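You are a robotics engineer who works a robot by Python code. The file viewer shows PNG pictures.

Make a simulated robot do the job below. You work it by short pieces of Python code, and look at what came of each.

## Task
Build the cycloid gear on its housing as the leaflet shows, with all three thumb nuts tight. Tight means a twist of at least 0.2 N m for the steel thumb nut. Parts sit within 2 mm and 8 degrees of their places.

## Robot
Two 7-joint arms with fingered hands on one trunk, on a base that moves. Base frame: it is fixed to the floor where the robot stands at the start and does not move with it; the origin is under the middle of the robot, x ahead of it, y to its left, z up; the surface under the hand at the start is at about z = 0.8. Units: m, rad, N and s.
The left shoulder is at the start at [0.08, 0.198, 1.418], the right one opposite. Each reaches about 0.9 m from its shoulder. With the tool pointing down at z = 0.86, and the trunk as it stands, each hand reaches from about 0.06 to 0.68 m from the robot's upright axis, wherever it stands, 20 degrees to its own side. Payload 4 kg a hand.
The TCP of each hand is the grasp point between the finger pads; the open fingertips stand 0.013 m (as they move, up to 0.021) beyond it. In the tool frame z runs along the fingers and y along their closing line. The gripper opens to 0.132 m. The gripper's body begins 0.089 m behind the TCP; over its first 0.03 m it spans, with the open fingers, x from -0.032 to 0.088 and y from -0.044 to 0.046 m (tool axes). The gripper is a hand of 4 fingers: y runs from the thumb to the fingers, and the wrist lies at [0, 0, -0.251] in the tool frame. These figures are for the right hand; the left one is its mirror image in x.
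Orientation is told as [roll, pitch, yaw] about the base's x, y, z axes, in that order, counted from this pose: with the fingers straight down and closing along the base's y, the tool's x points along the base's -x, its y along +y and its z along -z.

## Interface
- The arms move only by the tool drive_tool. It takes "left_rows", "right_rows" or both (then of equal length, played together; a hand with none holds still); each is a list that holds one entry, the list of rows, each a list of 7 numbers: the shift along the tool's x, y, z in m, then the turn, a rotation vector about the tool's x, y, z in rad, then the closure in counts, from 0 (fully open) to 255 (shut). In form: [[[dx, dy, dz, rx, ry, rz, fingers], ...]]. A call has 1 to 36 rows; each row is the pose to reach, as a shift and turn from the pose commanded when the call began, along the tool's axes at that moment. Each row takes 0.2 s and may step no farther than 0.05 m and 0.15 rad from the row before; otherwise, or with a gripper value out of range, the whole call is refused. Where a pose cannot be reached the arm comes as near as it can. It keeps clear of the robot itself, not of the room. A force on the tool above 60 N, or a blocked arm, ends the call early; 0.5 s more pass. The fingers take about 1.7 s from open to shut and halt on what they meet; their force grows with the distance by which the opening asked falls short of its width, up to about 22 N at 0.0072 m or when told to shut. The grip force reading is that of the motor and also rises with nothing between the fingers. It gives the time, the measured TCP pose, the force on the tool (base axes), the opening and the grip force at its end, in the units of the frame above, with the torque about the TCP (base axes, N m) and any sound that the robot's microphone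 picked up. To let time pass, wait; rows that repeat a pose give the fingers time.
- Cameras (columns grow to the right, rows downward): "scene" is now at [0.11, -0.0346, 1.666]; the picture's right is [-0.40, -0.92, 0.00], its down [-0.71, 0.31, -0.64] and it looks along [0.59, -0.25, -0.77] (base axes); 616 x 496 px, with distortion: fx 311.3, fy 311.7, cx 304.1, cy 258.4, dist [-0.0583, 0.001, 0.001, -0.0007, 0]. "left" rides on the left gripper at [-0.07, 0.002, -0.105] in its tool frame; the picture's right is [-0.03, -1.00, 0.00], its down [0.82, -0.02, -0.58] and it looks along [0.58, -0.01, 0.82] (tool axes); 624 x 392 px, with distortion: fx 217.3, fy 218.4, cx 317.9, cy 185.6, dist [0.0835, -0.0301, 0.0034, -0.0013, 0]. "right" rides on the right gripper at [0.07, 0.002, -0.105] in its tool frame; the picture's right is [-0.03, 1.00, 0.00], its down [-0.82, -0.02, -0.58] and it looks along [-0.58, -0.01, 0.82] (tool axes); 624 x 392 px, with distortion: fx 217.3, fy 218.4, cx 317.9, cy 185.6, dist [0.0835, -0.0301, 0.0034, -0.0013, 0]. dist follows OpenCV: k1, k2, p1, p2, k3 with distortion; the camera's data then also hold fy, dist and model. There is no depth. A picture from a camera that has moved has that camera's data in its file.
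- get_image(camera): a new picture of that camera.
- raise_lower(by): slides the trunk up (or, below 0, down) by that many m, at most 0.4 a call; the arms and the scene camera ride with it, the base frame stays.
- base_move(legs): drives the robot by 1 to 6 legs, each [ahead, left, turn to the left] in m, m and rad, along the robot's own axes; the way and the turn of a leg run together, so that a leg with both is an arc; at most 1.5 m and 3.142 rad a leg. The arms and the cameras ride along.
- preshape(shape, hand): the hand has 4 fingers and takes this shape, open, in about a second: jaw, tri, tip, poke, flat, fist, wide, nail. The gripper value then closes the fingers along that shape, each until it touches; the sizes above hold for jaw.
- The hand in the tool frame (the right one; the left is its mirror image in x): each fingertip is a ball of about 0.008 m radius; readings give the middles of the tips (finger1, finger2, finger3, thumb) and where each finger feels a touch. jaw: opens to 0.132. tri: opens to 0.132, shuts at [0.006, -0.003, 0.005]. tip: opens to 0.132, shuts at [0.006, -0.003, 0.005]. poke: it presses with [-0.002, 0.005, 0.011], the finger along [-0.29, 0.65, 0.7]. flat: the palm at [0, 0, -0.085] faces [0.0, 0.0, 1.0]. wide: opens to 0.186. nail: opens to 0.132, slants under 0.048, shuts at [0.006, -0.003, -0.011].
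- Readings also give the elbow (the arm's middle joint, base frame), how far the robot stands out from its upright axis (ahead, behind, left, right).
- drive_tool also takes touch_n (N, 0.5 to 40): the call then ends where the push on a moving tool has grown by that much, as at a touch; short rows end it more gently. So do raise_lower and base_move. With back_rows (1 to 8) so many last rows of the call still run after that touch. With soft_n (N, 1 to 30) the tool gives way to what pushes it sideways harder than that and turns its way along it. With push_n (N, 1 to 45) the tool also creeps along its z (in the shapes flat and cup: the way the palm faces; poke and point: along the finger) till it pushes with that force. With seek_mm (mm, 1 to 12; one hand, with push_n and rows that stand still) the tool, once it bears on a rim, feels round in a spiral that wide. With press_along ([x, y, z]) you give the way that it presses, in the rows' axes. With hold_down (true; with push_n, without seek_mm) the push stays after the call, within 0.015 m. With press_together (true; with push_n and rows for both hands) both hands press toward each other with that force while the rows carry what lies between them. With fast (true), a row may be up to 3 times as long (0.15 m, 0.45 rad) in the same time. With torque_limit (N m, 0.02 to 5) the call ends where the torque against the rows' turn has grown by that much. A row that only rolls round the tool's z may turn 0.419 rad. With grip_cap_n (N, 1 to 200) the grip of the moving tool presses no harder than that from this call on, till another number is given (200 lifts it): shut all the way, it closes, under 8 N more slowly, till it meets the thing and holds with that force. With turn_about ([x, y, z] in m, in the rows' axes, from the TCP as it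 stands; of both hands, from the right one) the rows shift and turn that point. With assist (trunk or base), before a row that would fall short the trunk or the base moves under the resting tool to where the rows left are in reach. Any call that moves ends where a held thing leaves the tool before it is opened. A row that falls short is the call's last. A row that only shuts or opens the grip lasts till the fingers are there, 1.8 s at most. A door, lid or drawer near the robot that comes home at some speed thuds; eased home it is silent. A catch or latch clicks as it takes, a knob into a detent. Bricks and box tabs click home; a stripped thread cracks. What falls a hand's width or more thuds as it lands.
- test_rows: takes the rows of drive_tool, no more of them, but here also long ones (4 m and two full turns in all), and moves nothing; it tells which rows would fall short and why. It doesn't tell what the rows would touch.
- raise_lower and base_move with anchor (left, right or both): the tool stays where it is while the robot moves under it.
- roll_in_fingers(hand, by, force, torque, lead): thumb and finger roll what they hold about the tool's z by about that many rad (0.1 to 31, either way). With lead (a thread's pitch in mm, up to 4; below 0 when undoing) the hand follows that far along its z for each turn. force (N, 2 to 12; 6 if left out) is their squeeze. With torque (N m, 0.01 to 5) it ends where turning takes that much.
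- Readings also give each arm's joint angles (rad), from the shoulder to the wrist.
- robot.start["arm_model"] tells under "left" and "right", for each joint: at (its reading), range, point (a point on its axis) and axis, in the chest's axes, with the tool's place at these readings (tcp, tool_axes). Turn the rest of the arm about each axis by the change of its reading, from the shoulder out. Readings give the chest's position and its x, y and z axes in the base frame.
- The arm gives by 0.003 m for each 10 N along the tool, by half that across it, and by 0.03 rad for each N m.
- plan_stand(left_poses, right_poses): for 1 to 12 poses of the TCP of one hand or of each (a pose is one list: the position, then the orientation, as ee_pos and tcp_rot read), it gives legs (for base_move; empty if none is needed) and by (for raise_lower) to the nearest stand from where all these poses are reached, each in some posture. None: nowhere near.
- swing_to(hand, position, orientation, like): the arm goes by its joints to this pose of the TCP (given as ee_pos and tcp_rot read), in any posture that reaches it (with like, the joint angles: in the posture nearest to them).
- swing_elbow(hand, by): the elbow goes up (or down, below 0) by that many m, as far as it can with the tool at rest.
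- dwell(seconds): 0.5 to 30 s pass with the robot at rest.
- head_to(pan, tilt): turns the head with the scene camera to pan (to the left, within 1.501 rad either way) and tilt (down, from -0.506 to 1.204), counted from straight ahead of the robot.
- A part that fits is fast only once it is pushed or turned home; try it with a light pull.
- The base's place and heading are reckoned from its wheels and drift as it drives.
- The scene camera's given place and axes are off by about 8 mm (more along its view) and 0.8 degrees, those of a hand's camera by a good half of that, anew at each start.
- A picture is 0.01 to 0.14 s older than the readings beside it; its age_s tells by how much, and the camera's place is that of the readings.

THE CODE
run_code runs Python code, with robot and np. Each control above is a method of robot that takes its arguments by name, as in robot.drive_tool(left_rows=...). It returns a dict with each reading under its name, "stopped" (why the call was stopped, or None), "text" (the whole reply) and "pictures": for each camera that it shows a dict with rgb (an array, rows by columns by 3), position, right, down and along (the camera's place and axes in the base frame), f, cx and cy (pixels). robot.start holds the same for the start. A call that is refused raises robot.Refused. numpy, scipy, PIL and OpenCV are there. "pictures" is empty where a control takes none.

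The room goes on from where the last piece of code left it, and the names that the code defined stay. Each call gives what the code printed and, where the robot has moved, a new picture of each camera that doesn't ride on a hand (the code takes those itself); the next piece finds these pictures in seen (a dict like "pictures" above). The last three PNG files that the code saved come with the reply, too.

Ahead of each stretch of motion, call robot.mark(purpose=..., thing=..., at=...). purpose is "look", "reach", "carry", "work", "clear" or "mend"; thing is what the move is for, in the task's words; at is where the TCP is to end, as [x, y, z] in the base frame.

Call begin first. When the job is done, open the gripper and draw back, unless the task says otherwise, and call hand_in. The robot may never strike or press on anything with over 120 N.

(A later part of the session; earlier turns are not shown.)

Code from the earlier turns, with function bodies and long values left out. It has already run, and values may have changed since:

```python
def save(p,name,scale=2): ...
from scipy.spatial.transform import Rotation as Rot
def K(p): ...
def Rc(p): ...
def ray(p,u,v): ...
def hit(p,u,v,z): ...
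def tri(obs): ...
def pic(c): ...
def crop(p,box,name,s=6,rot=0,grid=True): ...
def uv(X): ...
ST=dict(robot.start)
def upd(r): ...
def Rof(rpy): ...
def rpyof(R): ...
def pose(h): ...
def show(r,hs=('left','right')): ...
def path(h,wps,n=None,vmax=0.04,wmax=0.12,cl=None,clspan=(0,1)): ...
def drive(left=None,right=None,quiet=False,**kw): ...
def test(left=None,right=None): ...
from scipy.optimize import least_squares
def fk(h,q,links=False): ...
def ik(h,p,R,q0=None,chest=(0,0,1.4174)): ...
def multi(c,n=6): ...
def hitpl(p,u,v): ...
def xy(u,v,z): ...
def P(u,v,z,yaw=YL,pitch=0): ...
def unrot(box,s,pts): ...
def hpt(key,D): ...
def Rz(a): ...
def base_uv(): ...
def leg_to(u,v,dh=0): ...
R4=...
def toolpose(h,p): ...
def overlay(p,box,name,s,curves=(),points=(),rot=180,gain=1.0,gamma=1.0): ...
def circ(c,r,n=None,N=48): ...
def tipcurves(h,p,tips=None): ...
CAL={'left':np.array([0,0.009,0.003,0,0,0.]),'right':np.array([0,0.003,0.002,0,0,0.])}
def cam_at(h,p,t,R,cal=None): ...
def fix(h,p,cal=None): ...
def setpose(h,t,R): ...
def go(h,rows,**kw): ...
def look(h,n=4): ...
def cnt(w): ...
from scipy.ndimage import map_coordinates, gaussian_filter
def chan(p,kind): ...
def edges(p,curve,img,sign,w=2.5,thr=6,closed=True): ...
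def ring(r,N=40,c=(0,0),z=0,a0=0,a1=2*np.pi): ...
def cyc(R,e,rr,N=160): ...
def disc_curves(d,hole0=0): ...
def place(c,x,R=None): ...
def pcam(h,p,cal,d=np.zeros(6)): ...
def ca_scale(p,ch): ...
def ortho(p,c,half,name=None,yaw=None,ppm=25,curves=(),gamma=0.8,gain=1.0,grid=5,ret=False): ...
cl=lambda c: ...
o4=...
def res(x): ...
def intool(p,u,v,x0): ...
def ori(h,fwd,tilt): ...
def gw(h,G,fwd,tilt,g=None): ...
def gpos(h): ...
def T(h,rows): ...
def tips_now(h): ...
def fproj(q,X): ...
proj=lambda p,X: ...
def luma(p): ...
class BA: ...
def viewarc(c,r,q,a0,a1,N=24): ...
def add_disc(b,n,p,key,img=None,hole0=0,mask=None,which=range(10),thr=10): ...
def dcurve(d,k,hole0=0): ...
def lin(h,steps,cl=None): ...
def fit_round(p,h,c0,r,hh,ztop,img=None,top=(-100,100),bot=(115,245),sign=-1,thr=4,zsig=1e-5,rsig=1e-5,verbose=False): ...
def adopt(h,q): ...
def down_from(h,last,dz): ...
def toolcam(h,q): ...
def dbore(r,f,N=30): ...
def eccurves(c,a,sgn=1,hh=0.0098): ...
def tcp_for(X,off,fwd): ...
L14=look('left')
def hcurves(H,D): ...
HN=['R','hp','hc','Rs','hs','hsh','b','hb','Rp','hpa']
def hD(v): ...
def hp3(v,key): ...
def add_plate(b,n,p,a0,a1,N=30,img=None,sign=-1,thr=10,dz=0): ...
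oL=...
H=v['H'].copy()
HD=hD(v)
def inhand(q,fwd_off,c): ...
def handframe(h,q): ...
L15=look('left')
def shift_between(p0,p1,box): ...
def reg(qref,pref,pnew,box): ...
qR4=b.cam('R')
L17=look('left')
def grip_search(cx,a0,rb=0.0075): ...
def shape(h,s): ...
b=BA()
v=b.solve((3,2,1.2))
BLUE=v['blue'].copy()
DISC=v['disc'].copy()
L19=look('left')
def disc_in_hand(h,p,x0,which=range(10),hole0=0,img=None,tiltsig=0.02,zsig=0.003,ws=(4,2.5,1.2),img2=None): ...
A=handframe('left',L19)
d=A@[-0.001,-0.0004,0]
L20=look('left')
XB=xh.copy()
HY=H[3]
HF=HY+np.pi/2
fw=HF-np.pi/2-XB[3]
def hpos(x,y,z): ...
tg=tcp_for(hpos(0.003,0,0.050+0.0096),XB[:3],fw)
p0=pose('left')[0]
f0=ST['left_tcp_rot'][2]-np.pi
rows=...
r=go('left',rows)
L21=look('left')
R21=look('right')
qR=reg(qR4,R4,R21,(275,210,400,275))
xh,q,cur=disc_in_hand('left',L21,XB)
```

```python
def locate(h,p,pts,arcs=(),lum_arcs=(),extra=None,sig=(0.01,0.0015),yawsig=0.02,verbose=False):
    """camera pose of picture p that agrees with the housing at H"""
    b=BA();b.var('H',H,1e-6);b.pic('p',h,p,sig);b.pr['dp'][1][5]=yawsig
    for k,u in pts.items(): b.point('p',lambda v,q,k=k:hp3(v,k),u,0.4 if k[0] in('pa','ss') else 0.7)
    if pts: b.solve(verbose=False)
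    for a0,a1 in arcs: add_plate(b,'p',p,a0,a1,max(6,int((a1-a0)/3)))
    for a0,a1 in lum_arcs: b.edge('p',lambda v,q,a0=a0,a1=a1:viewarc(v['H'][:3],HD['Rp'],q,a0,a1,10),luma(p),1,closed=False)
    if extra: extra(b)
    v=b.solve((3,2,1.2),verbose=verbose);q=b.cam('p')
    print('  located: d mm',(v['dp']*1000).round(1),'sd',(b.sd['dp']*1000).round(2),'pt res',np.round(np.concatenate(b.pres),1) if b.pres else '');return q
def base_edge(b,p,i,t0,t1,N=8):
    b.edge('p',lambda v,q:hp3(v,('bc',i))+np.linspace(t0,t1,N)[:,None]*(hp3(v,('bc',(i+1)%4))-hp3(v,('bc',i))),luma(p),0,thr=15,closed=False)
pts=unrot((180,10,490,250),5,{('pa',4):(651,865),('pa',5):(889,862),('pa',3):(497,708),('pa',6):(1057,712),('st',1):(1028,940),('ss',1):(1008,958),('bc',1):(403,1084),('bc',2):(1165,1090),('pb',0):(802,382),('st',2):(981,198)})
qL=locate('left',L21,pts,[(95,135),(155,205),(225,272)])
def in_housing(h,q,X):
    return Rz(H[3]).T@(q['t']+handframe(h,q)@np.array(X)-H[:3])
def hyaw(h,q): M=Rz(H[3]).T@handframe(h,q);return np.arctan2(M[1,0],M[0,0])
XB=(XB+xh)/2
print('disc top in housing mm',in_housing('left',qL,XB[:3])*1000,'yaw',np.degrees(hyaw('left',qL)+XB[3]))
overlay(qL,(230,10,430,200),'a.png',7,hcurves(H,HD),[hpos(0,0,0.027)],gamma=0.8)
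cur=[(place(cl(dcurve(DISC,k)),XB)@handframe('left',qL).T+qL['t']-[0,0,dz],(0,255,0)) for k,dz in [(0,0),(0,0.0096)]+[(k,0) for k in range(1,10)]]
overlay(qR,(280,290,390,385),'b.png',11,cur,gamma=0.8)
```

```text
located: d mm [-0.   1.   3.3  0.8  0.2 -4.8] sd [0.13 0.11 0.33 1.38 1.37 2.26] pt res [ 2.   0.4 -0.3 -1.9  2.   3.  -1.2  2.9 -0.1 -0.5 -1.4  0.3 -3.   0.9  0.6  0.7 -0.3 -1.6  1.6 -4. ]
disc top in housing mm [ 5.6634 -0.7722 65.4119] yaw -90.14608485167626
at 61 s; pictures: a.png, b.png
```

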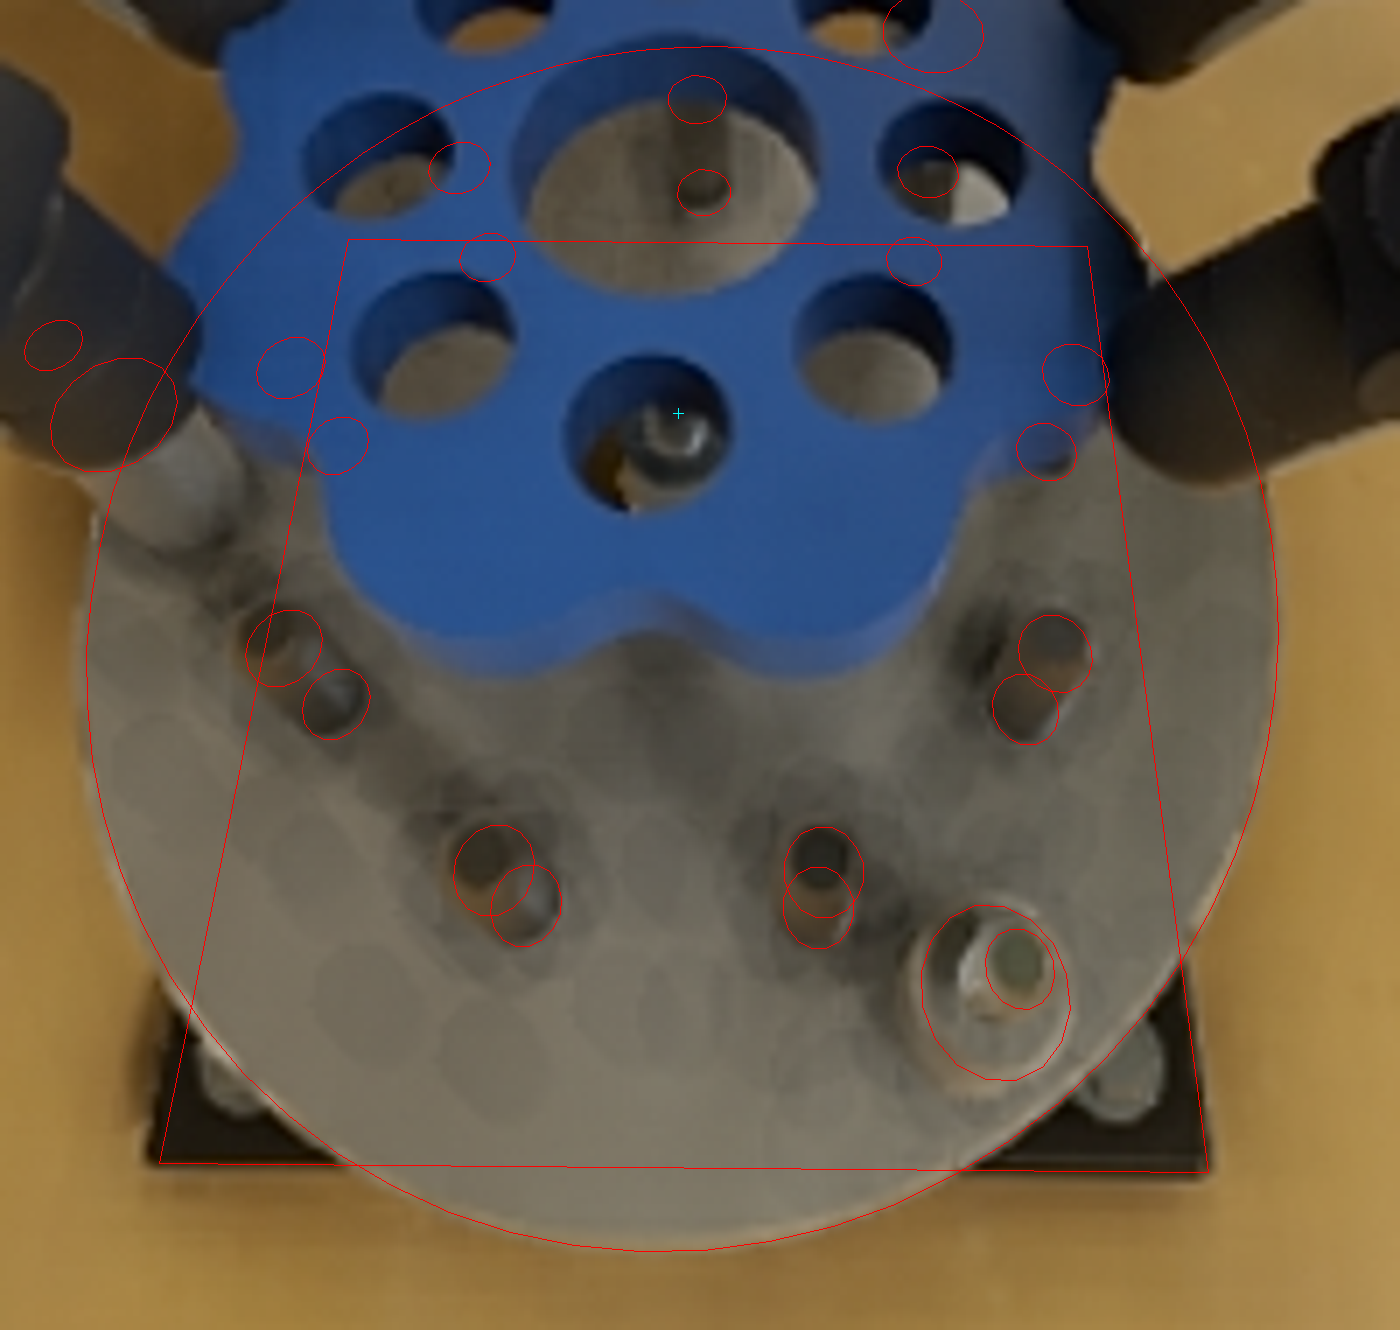

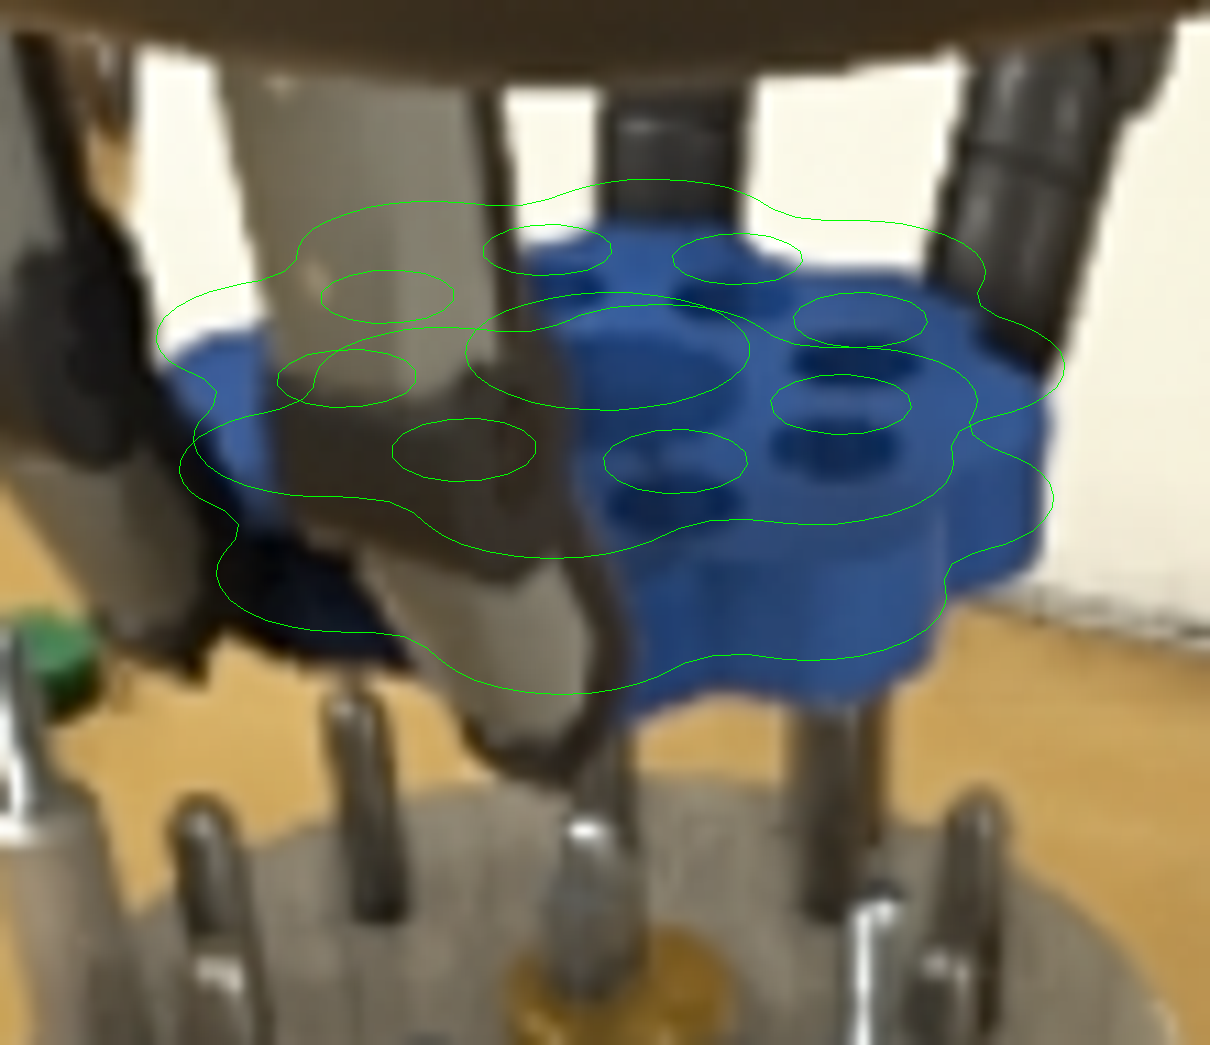

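```python
o15=unrot((215,10,440,235),6,{('pa',4):(232,590),('pa',5):(397,812),('pa',6):(714,853),('pa',7):(970,676),('pb',4):(294,668),('pb',6):(716,913),('pb',7):(939,753),('st',1):(347,991),('ss',1):(392,1025),('bc',3):(1236,686)})
o17=unrot((235,10,420,215),7,{('pa',4):(225,687),('pa',5):(391,905),('pa',6):(693,951),('pa',7):(938,773),('pb',1):(668,310),('pb',0):(863,400),('pb',8):(965,592),('pb',7):(915,840),('pb',4):(277,757),('pb',3):(305,517),('pb',2):(460,355),('ss',0):(313,212),('st',0):(290,135),('st',1):(355,1100),('ss',1):(392,1115),('bc',3):(1222,750),('bc',1):(50,701)})
o21=unrot((230,10,430,200),7,{('pa',4):(483,861),('pa',5):(819,857),('pa',3):(267,635),('pa',6):(1052,640),('st',1):(1015,956),('ss',1):(988,985),('bc',1):(144,1166),('bc',2):(1212,1175),('pb',0):(702,188),('pb',3):(333,705),('pb',6):(1025,708)})
o21[('st',2)]=pts[('st',2)]
b=BA();b.var('calleft',CAL['left'],[.0005,.0004,.0006,.002,.002,.003])
b.var('H',H,[.02,.02,.02,.1]);b.var('hd',[HD[k] for k in HN],[1e-5]+[.003]*9)
for n,p,o in (('14',L14,oL),('15',L15,o15),('17',L17,o17),('21',L21,o21)):
    b.pic(n,'left',p)
    for k,u in o.items(): b.point(n,lambda v,q,k=k:hp3(v,k),u,0.4 if k[0] in('pa','ss','st') else 0.7)
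b.pic('R','right',R4,(0.02,0.01))
for k,u in o4.items(): b.point('R',lambda v,q,k=k:hp3(v,k),u,0.5)
v=b.solve()
H=v['H'].copy();HD.update({k:x_ for k,x_ in hD(v).items()});HY=H[3];HF=HY+np.pi/2;qR4=b.cam('R');qL=b.cam('21');CALb=v['calleft'].copy();CAL['left']=CALb
XB,_,_=disc_in_hand('left',L21,XB)
print('disc top in housing mm',in_housing('left',qL,XB[:3])*1000,'yaw',np.degrees(hyaw('left',qL)+XB[3]))
qR=reg(qR4,R4,R21,(275,210,400,275))
overlay(qL,(230,10,430,200),'a.png',7,hcurves(H,HD),[hpos(0,0,0.027)],gamma=0.8)
cur=[(place(cl(dcurve(DISC,k)),XB)@handframe('left',qL).T+qL['t']-[0,0,dz],(0,255,0)) for k,dz in [(0,0),(0,0.0096)]+[(k,0) for k in range(1,10)]]
overlay(qR,(280,260,390,385),'b.png',10,cur+hcurves(H,HD),gamma=0.8)
```

```text
calleft [ 0.0018  0.0082  0.0021 -0.0026 -0.0045  0.0044] +- [0.42 0.36 0.6  1.42 1.62 2.82]
H [ 0.4872 -0.3058  0.8507 -2.1575] +- [0.47 0.5  0.76 3.09]
hd [0.042  0.0212 0.0242 0.0561 0.042  0.0262 0.0594 0.0435 0.0656 0.0239] +- [0.01 0.29 0.57 0.1  0.31 0.32 0.18 0.47 3.   0.37]
d14 [-0.0004  0.0005 -0.0004  0.0005  0.0004  0.0007] +- [0.29 0.28 0.4  1.4  1.4  1.34]
d15 [ 0.0004 -0.0002  0.0002 -0.0003 -0.0007 -0.0002] +- [0.28 0.27 0.37 1.44 1.43 1.35]
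d17 [-0.0001 -0.0011 -0.0001 -0.0008 -0.0005 -0.0001] +- [0.29 0.28 0.36 1.42 1.4  1.29]
d21 [ 0.0001  0.0008  0.0004 -0.0003 -0.0001 -0.0004] +- [0.37 0.35 0.36 1.41 1.4  1.31]
dR [-0.0006 -0.0074  0.0012 -0.0027 -0.0036 -0.0026] +- [0.95 0.97 1.12 2.9  3.46 4.18]
pt rms 0.87 3.1
  disc in hand mm [-0.36 -1.33 -1.74] deg [ 0.59  0.08 -0.43] med 0.29 208
disc top in housing mm [ 5.2152 -1.131  63.8613] yaw -89.97181946000784
  shift [1.0578 0.5983] 0.931
at 61 s; pictures: a.png, b.png
```

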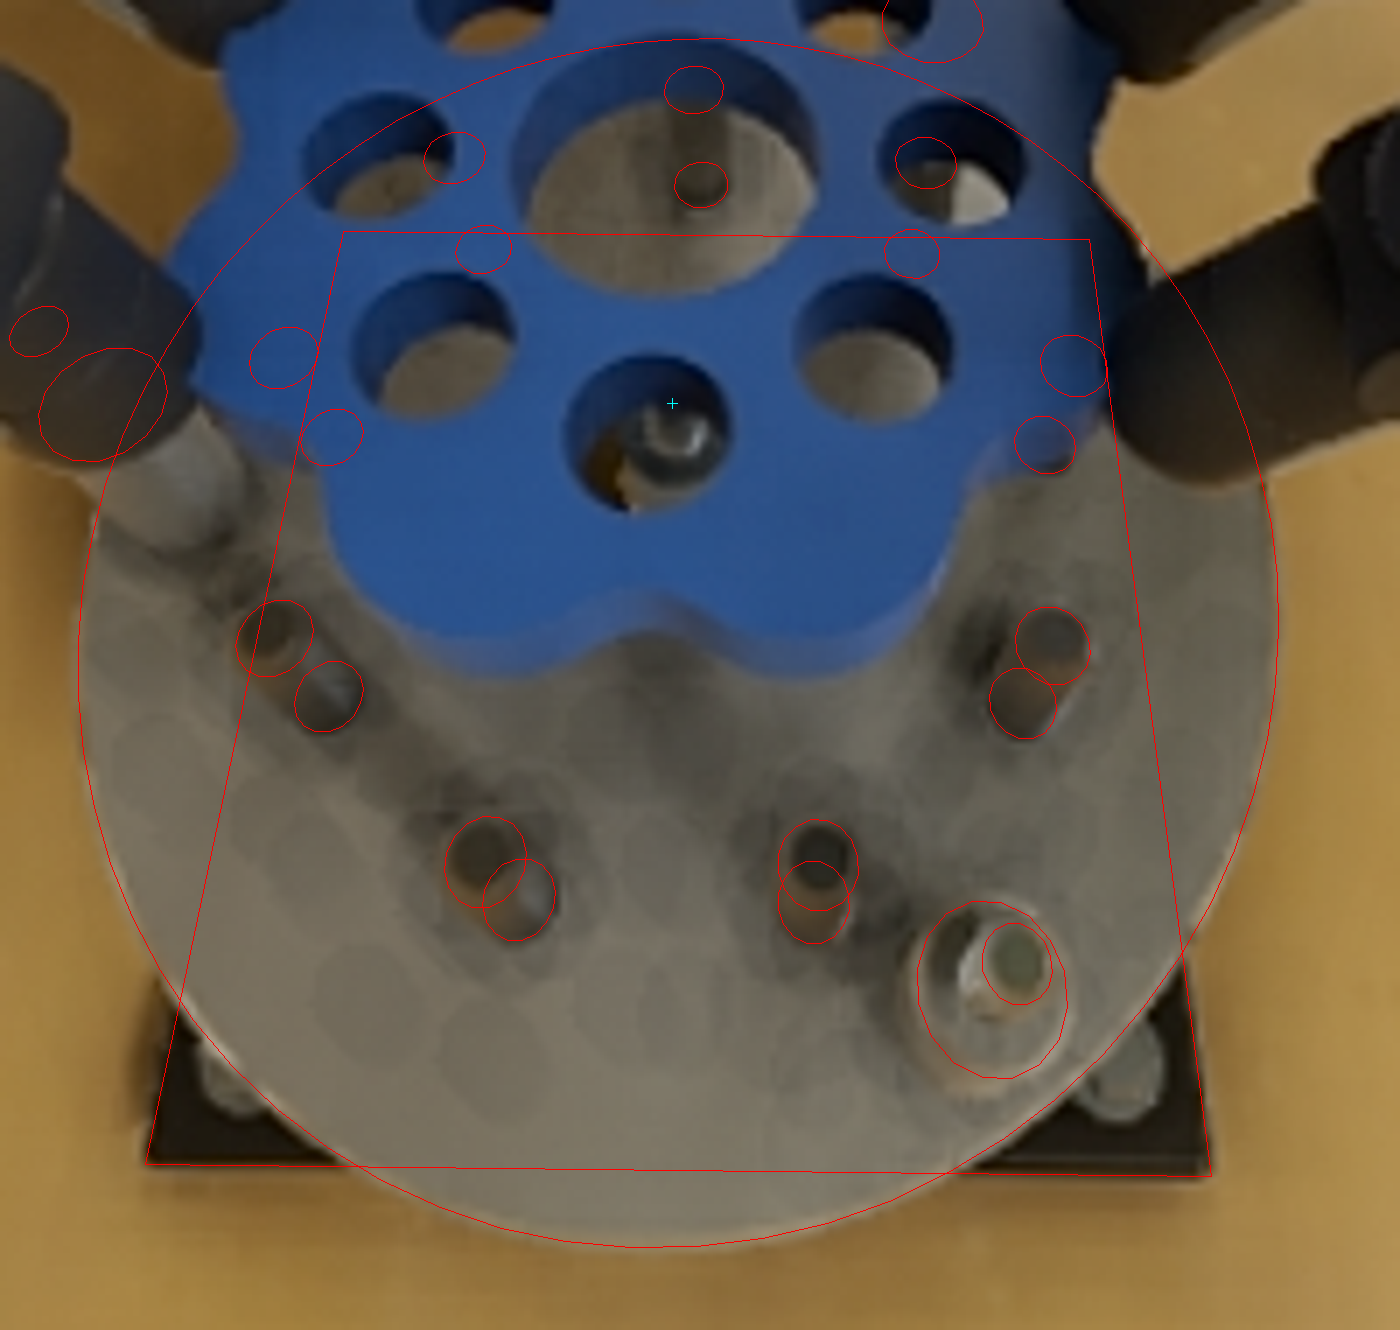

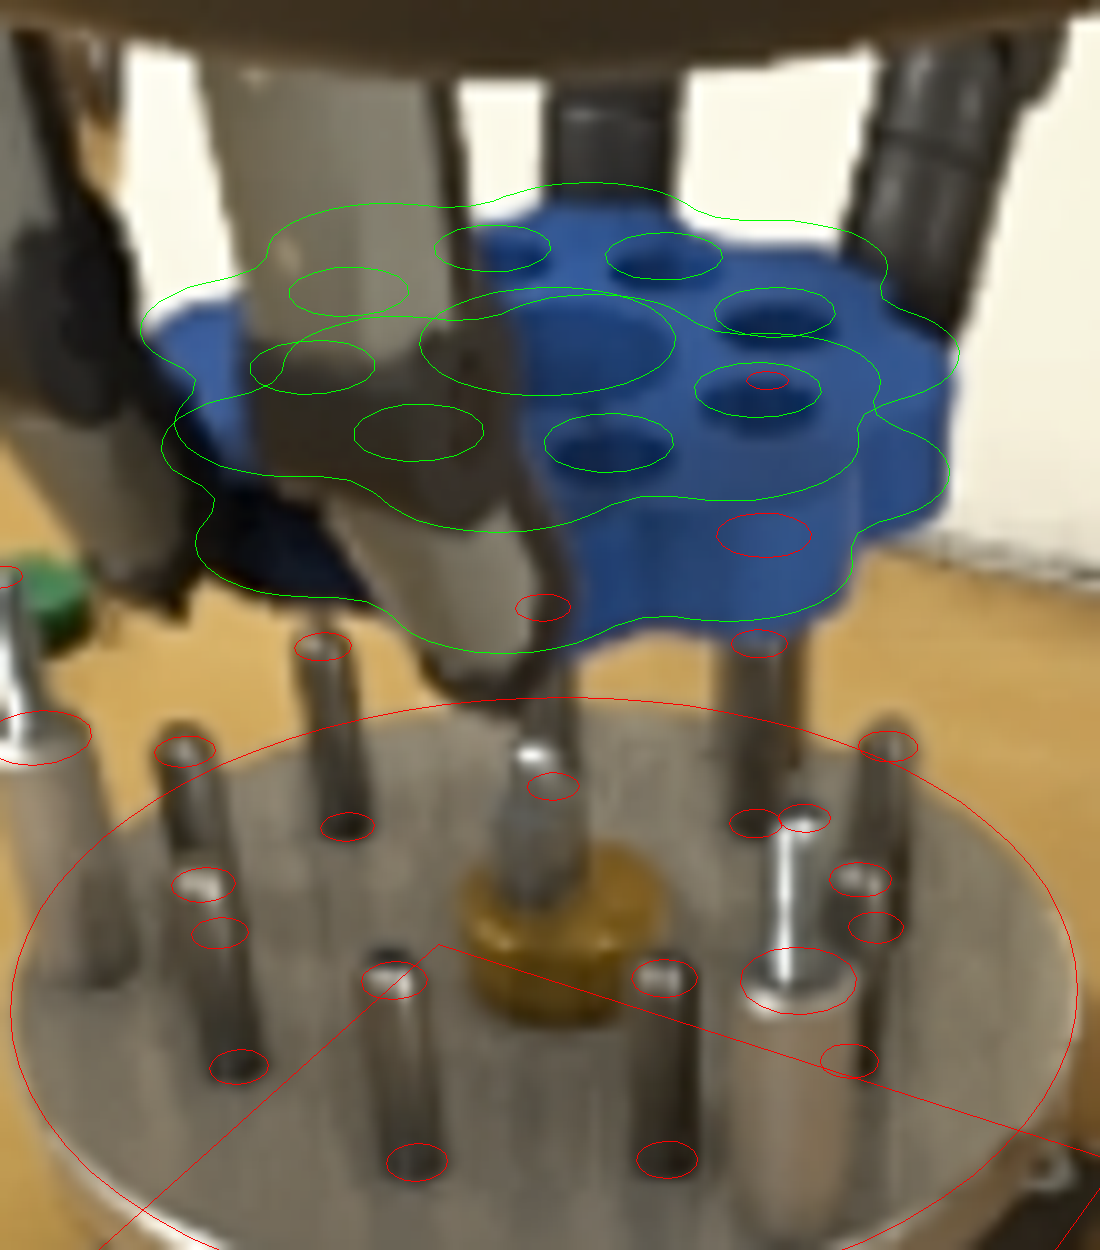

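```python
adopt('left',qL)
d=Rz(H[3])@np.array([-0.0023,0.0011,-0.0255])
r=go('left',lin('left',[d*[.5,.5,.15],d*[.9,.9,.45],d*[1,1,.8],d]))
L22=look('left');R22=look('right');qR=reg(qR4,R4,R22,(275,210,400,270))
ideal=[(cl(dcurve(DISC,k))@Rz(H[3]).T+hpos(0.003,0,z),(0,255,0)) for k,z in [(0,0.0276),(0,0.0372)]+[(k,0.0372) for k in range(1,10)]]
overlay(L22,(230,10,440,230),'a.png',7,hcurves(H,HD)+ideal,gamma=0.8)
overlay(qR,(280,250,390,365),'b.png',10,ideal+hcurves(H,HD),gamma=0.8)
```

```text
t 63.4 stopped: None base [0.1258, 0.0396, -0.571]
  left [0.4868, -0.3081, 0.8901] [0.0, 0.002, 0.978] F [0.3, -0.4, -0.4] T [0.02, -0.01, 0.01] w 0.0667 g 14.2 q [-0.627, 0.353, 0.374, 0.93, 2.466, 2.028, -0.08]
  | left_touch: [[-0.0161, 0.0364, 0.0048], [0.0166, 0.036, 0.005], [0.0155, -0.038, 0.0055], [-0.0173, -0.0381, 0.0057]]
  | left joints allow a turn about the tool's z of: [2.967, -3.142]
  cmd [ 0.4846 -0.3091  0.8908] [0.    0.    0.973] reading-cmd mm [ 2.2  1.  -0.7]
  cam-tool [ 0.4873 -0.3069  0.8903] [-0.0012  0.0043  0.9775] minus cmd mm [ 2.7  2.2 -0.5]
  cam-tool [ 0.2942 -0.3051  0.8986] [ 0.0024  0.0013 -0.0584] minus cmd mm [-0.2 -0.  -1.3]
  shift [0.7347 0.5075] 0.945
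at 63 s; pictures: scene, a.png, b.png
```

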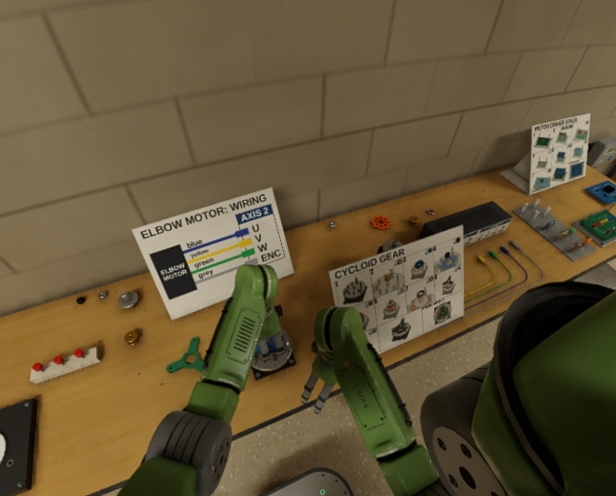

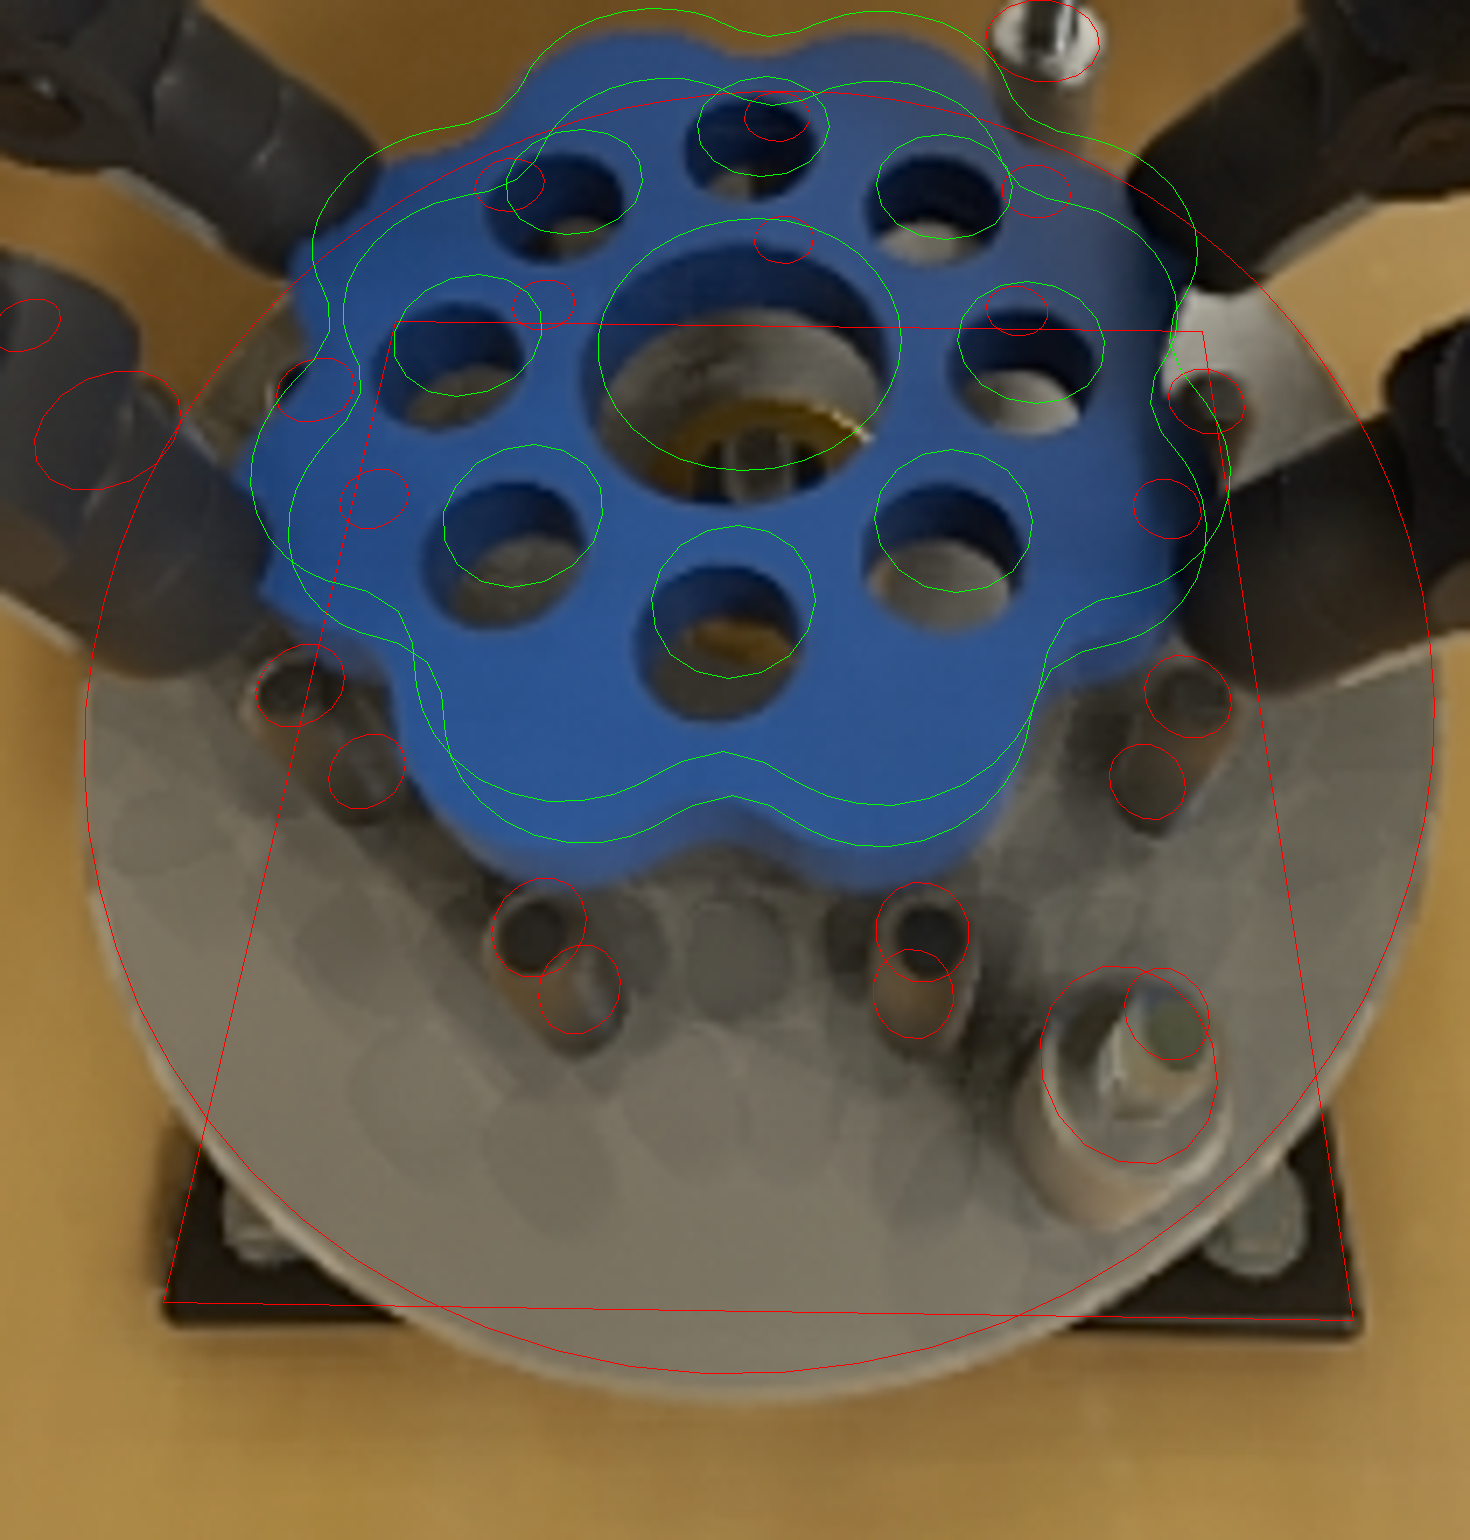

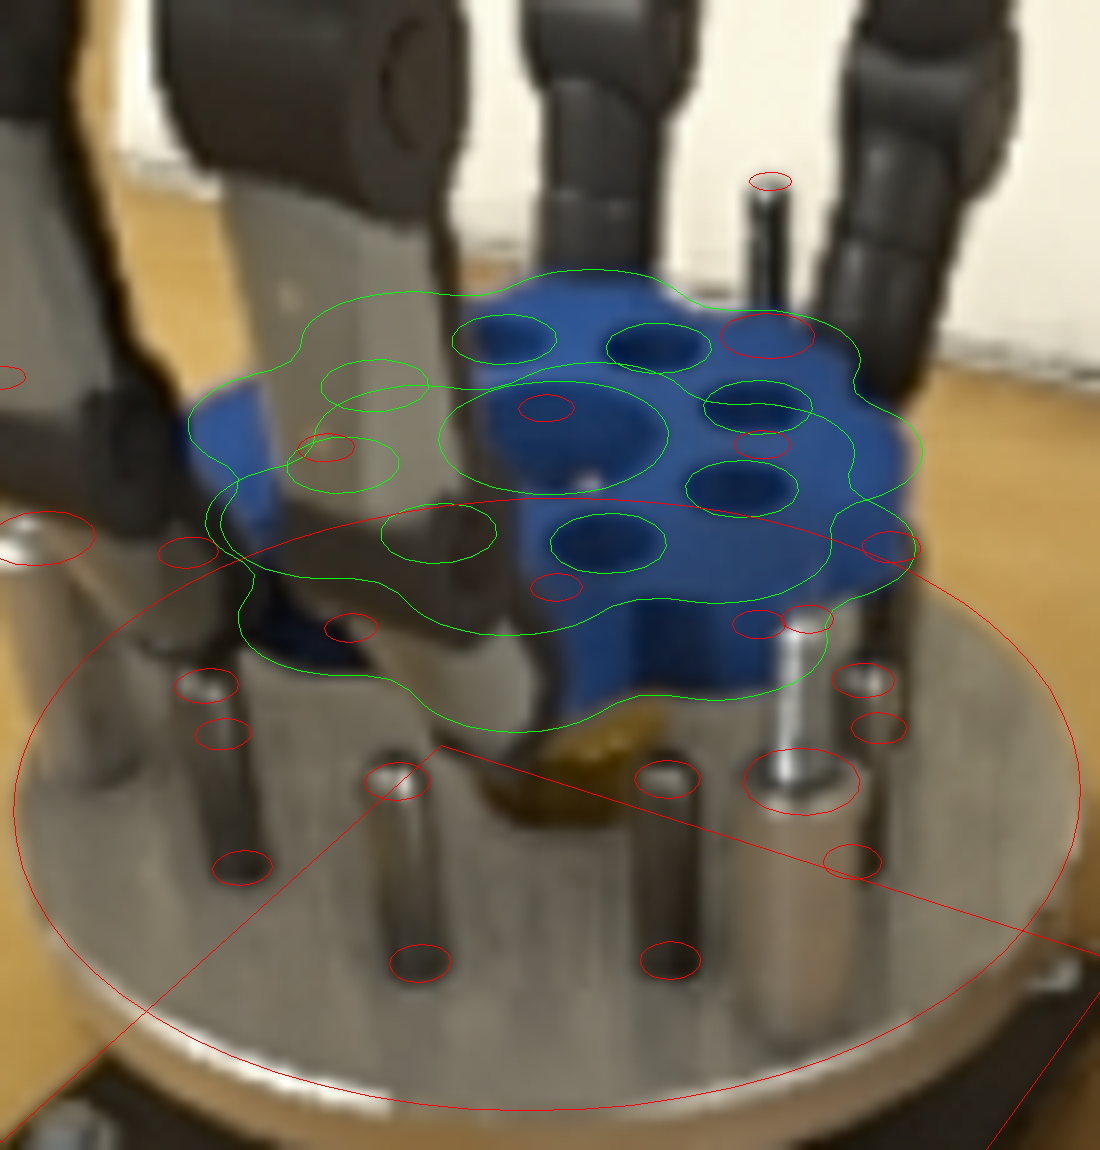

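```python
o22=unrot((230,10,440,230),7,{('pa',4):(531,931),('pa',5):(931,940),('pa',3):(292,690),('pa',6):(1195,697),('pa',7):(1211,398),('st',1):(1175,1035),('ss',1):(1140,1087),('ss',2):(1048,44),('bc',1):(161,1320),('bc',2):(1363,1332),('pb',4):(580,1008),('pb',5):(917,1012)})
qL=locate('left',L22,o22,sig=(0.002,0.0015),yawsig=0.004)
XB,_,_=disc_in_hand('left',L22,XB)
e=in_housing('left',qL,XB[:3]);print('disc top in housing mm',e*1000,'yaw',np.degrees(hyaw('left',qL)+XB[3]))
```

```text
located: d mm [-0.5 -1.2 -0.3  0.1 -0.1 -1.8] sd [0.1  0.09 0.26 1.38 1.36 1.74] pt res [-1.1 -1.9  0.9 -0.2  1.   0.7 -1.7 -0.3 -2.1  0.8 -0.1 -0.3  1.6  1.7  1.1 -1.2 -0.2  0.1  0.6 -0.8 -0.1  0.5  0.   0.5]
  disc in hand mm [-0.39 -1.17 -2.05] deg [ 0.66  0.25 -0.35] med 0.28 232
disc top in housing mm [ 1.0661  1.2601 37.3229] yaw -89.82324726528213
at 63 s; pictures: none, as the robot has not moved
```

```python
adopt('left',qL)
d=Rz(H[3])@np.array([0.0019,-0.00125,-0.0025])
r=go('left',lin('left',[d*[.7,.7,.3],d]))
def track(h,qref,pnew,keys,half=7):
    """find housing points of a reference picture again in a new one (local template match)"""
    pn=fix(h,pnew);A_=luma(qref);B_=luma(pn);out={}
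    for k in keys:
        X=hp3({'H':H},k);u0=proj(qref,X)[0];u1=proj(pn,X)[0]
        sc=np.linalg.norm(X-qref['position'])/np.linalg.norm(X-pn['position'])
        g=np.mgrid[-half:half+1,-half:half+1].astype(float);t=map_coordinates(A_,[u0[1]+g[0],u0[0]+g[1]],order=3);t-=t.mean();best=(-1,0,0)
        for st,rg in ((1,6),(0.15,1)):
            c=best[1:]
            for dx in np.arange(-rg,rg+.01,st)+c[0]:
                for dy in np.arange(-rg,rg+.01,st)+c[1]:
                    w=map_coordinates(B_,[u1[1]+dy+g[0]*sc,u1[0]+dx+g[1]*sc],order=1);w-=w.mean();cc=(w*t).sum()/np.sqrt((w*w).sum()*(t*t).sum()+1e-9)
                    if cc>best[0]: best=(cc,dx,dy)
        if best[0]>0.75: out[k]=u1+best[1:]
    return out
L23=look('left');R23=look('right');qR=reg(qR4,R4,R23,(275,210,400,265))
qL22=qL
qL=locate('left',L23,track('left',qL22,L23,[('pa',4),('pa',5),('pa',3),('pa',6),('st',1),('ss',1),('ss',2),('bc',1),('bc',2)]),sig=(0.002,0.0015),yawsig=0.004)
e=in_housing('left',qL,XB[:3]);print('disc top in housing mm',e*1000,'yaw',np.degrees(hyaw('left',qL)+XB[3]))
ideal=[(cl(dcurve(DISC,k))@Rz(H[3]).T+hpos(0.003,0,z),(0,255,0)) for k,z in [(0,e[2]-0.0096),(0,e[2])]+[(k,e[2]) for k in range(1,10)]]
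overlay(qL,(230,10,440,230),'a.png',6,hcurves(H,HD)+ideal,gamma=0.8)
overlay(qR,(280,250,390,365),'b.png',9,ideal,gamma=0.8)
```

```text
t 64.3 stopped: None base [0.1258, 0.0396, -0.571]
  left [0.4846, -0.308, 0.8879] [0.002, 0.002, 0.978] F [-0.3, 0.1, -1.2] T [-0.02, -0.03, 0.01] w 0.0667 g 13.9 q [-0.632, 0.356, 0.367, 0.927, 2.47, 2.019, -0.07]
  | left_touch: [[-0.0158, 0.0367, 0.0047], [0.0161, 0.0357, 0.005], [0.016, -0.0369, 0.0054], [-0.0167, -0.0384, 0.0042]]
  | left joints allow a turn about the tool's z of: [2.967, -2.967]
  cmd [ 0.4846 -0.309   0.8875] [0.    0.    0.973] reading-cmd mm [-0.   1.   0.4]
  cam-tool [ 0.4843 -0.3081  0.8877] [0.0014 0.0044 0.9756] minus cmd mm [-0.3  0.9  0.2]
  cam-tool [ 0.2942 -0.3052  0.8986] [ 0.0025  0.0013 -0.0584] minus cmd mm [-0.2 -0.1 -1.3]
  shift [0.7285 0.5102] 0.95
  located: d mm [ 0.2 -0.9 -0.   0.  -0.7 -0.6] sd [0.1  0.09 0.27 1.38 1.36 1.8 ] pt res [ 0.1  0.7 -0.8 -0.2  0.3  0.3  2.3 -1.  -0.4  1.1 -1.1 -0.5 -0.4 -0.1  0.6 -0.  -0.3  0. ]
disc top in housing mm [ 2.9757 -0.0951 34.9351] yaw -89.86518912314175
at 64 s; pictures: scene, a.png, b.png
```

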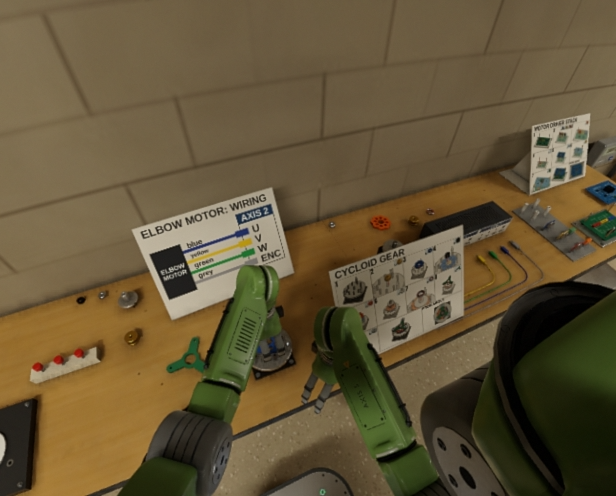

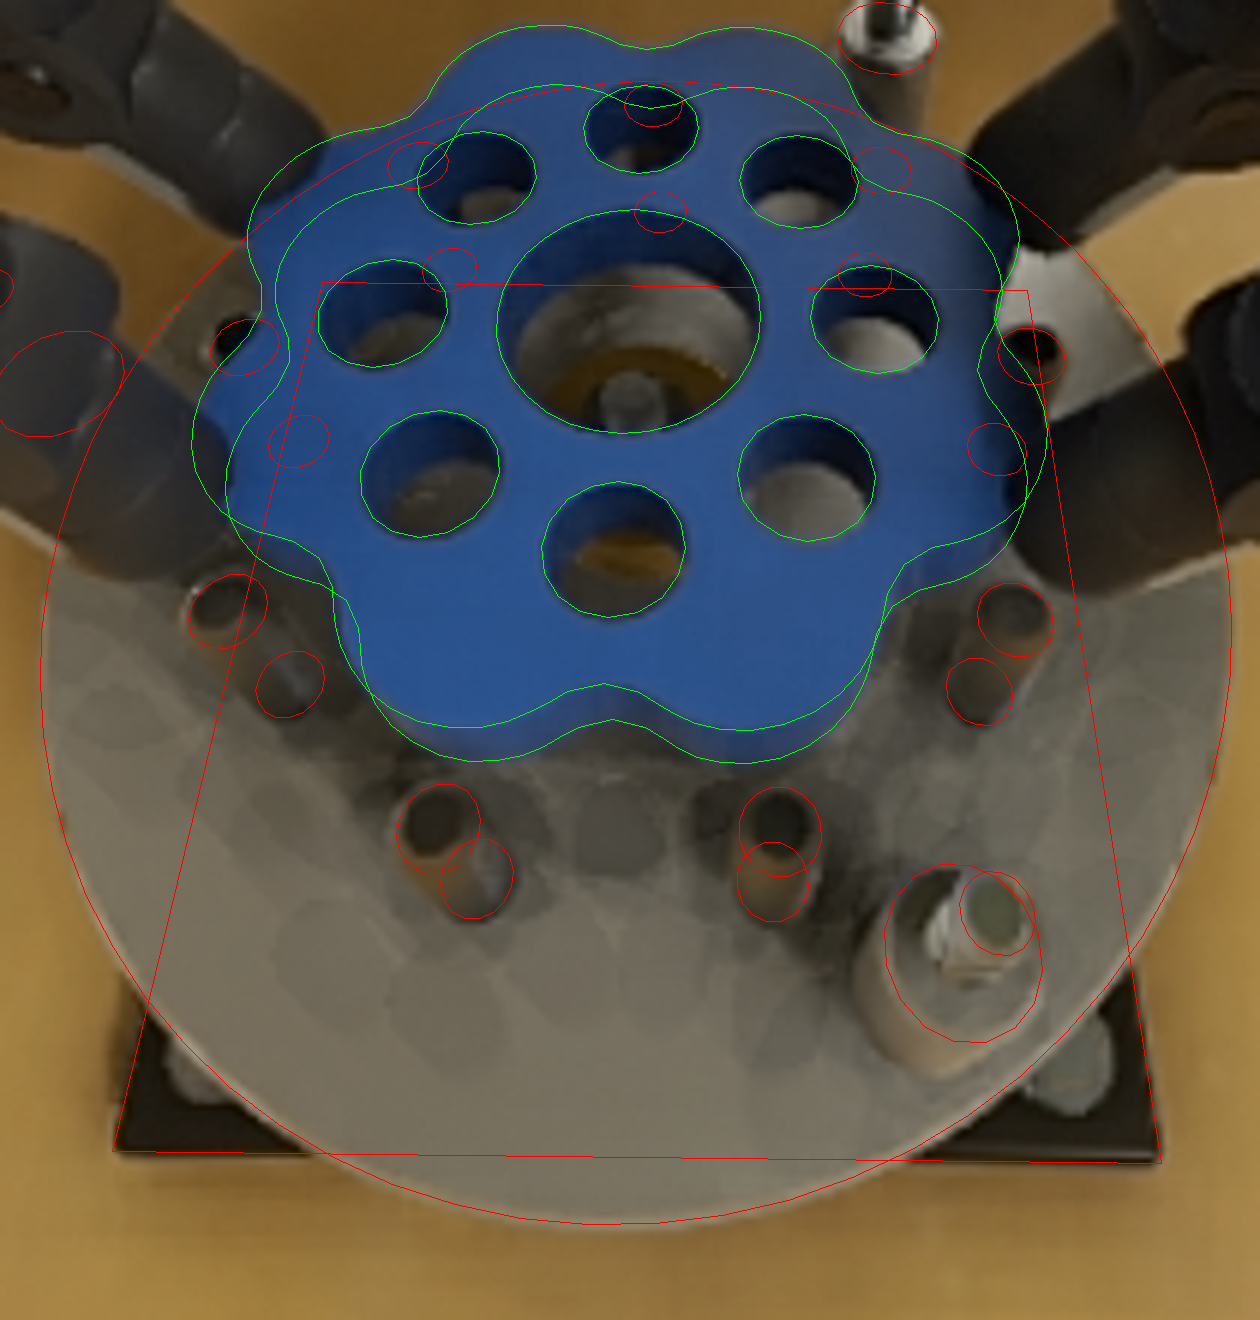

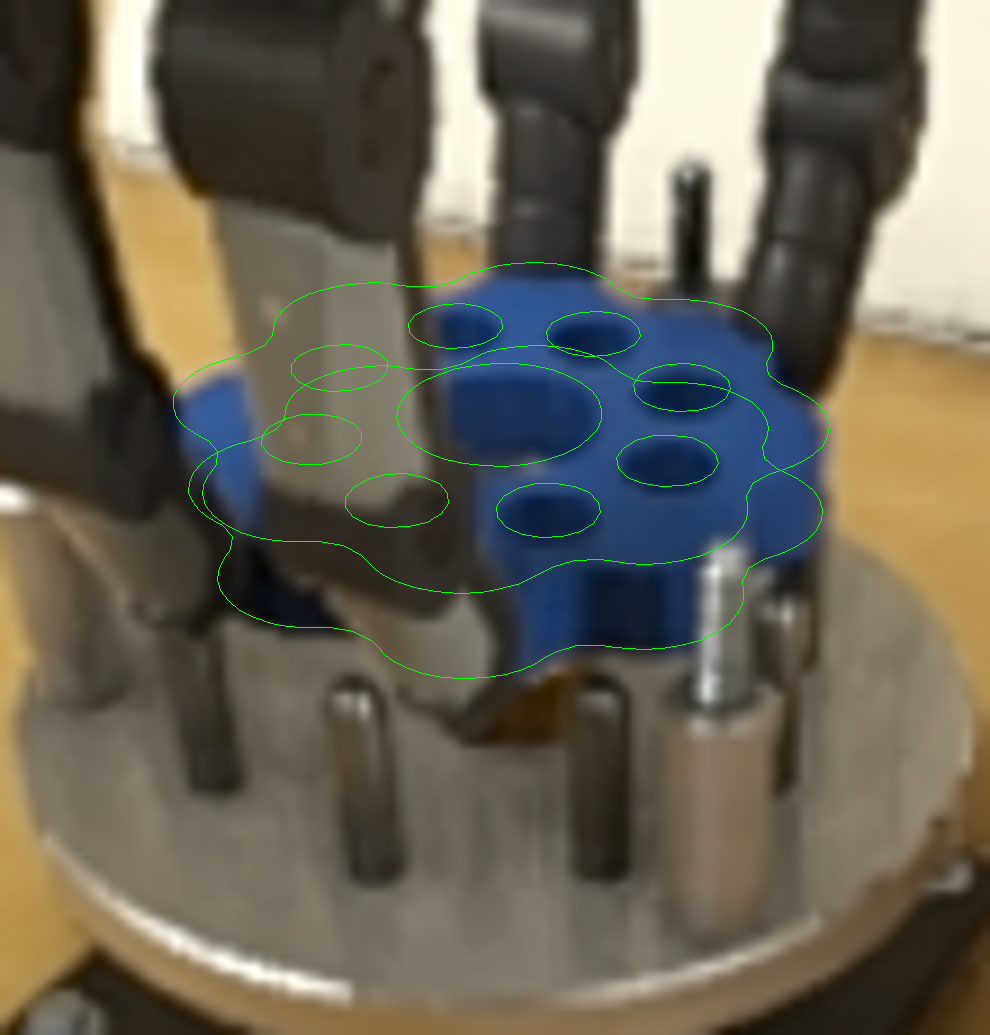

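```python
zs=[0.0015,0.003,0.005,0.007,0.009,0.011,0.013,0.0145,0.016,0.0175,0.019]
r=go('left',lin('left',[[0,0,-z] for z in zs]),touch_n=6)
L24=look('left');R24=look('right');qR=reg(qR4,R4,R24,(275,210,400,255))
qL23=qL
qL=locate('left',L24,track('left',qL23,L24,[('pa',4),('pa',5),('st',1),('ss',1),('ss',2),('bc',1),('bc',2)]),sig=(0.002,0.0015),yawsig=0.004)
xh,_,_=disc_in_hand('left',L24,XB)
e=in_housing('left',qL,xh[:3]);print('disc top in housing mm',e*1000,'yaw',np.degrees(hyaw('left',qL)+xh[3]))
overlay(qL,(200,10,470,250),'a.png',5,gamma=0.8)
overlay(qR,(280,250,400,365),'b.png',9,gamma=0.8)
```

```text
t 66.2 stopped: stopped in row 7 (left hand): the force on the tool changed by as much as was asked; the commanded pose now lies on the row's line, as far along as the tool got base [0.1258, 0.0396, -0.571]
  left [0.4855, -0.3083, 0.8815] [0.002, 0.0, 0.978] F [-1.5, -1.1, 3.3] T [0.05, -0.03, 0.01] w 0.0667 g 14.0 q [-0.63, 0.365, 0.349, 0.916, 2.484, 1.991, -0.056]
  | left_touch: [[-0.0167, 0.0359, 0.0069], [0.0161, 0.0363, 0.005], [0.0158, -0.0375, 0.0048], [-0.0173, -0.0375, 0.0055]]
  | left joints allow a turn about the tool's z of: [2.967, -2.967]
  | stopped in row 7 (left hand): the force on the tool changed by as much as was asked; the commanded pose now lies on the row's line, as far along as the tool got
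  cam-tool [ 0.484  -0.3087  0.8809] [-0.0008  0.001   0.9762] minus cmd mm [-1.5 -0.4 -0.6]
  cam-tool [ 0.2943 -0.3055  0.8985] [ 0.0028  0.0011 -0.0584] minus cmd mm [-0.1 -0.4 -1.4]
  shift [0.8651 0.5813] 0.956
  located: d mm [ 0.9 -0.1 -0.6 -0.7  1.1 -0.8] sd [0.13 0.1  0.31 1.37 1.36 1.99] pt res [-0.3 -1.  -0.  -0.5  0.9  0.2 -0.5  1.  -0.8  0.5 -0.   0.4]
  disc in hand mm [-0.25 -1.23 -2.26] deg [ 0.61  0.41 -0.2 ] med 0.28 245
disc top in housing mm [ 2.6556 -0.0551 27.333 ] yaw -89.8933442312798
at 66 s; pictures: scene, a.png, b.png
```

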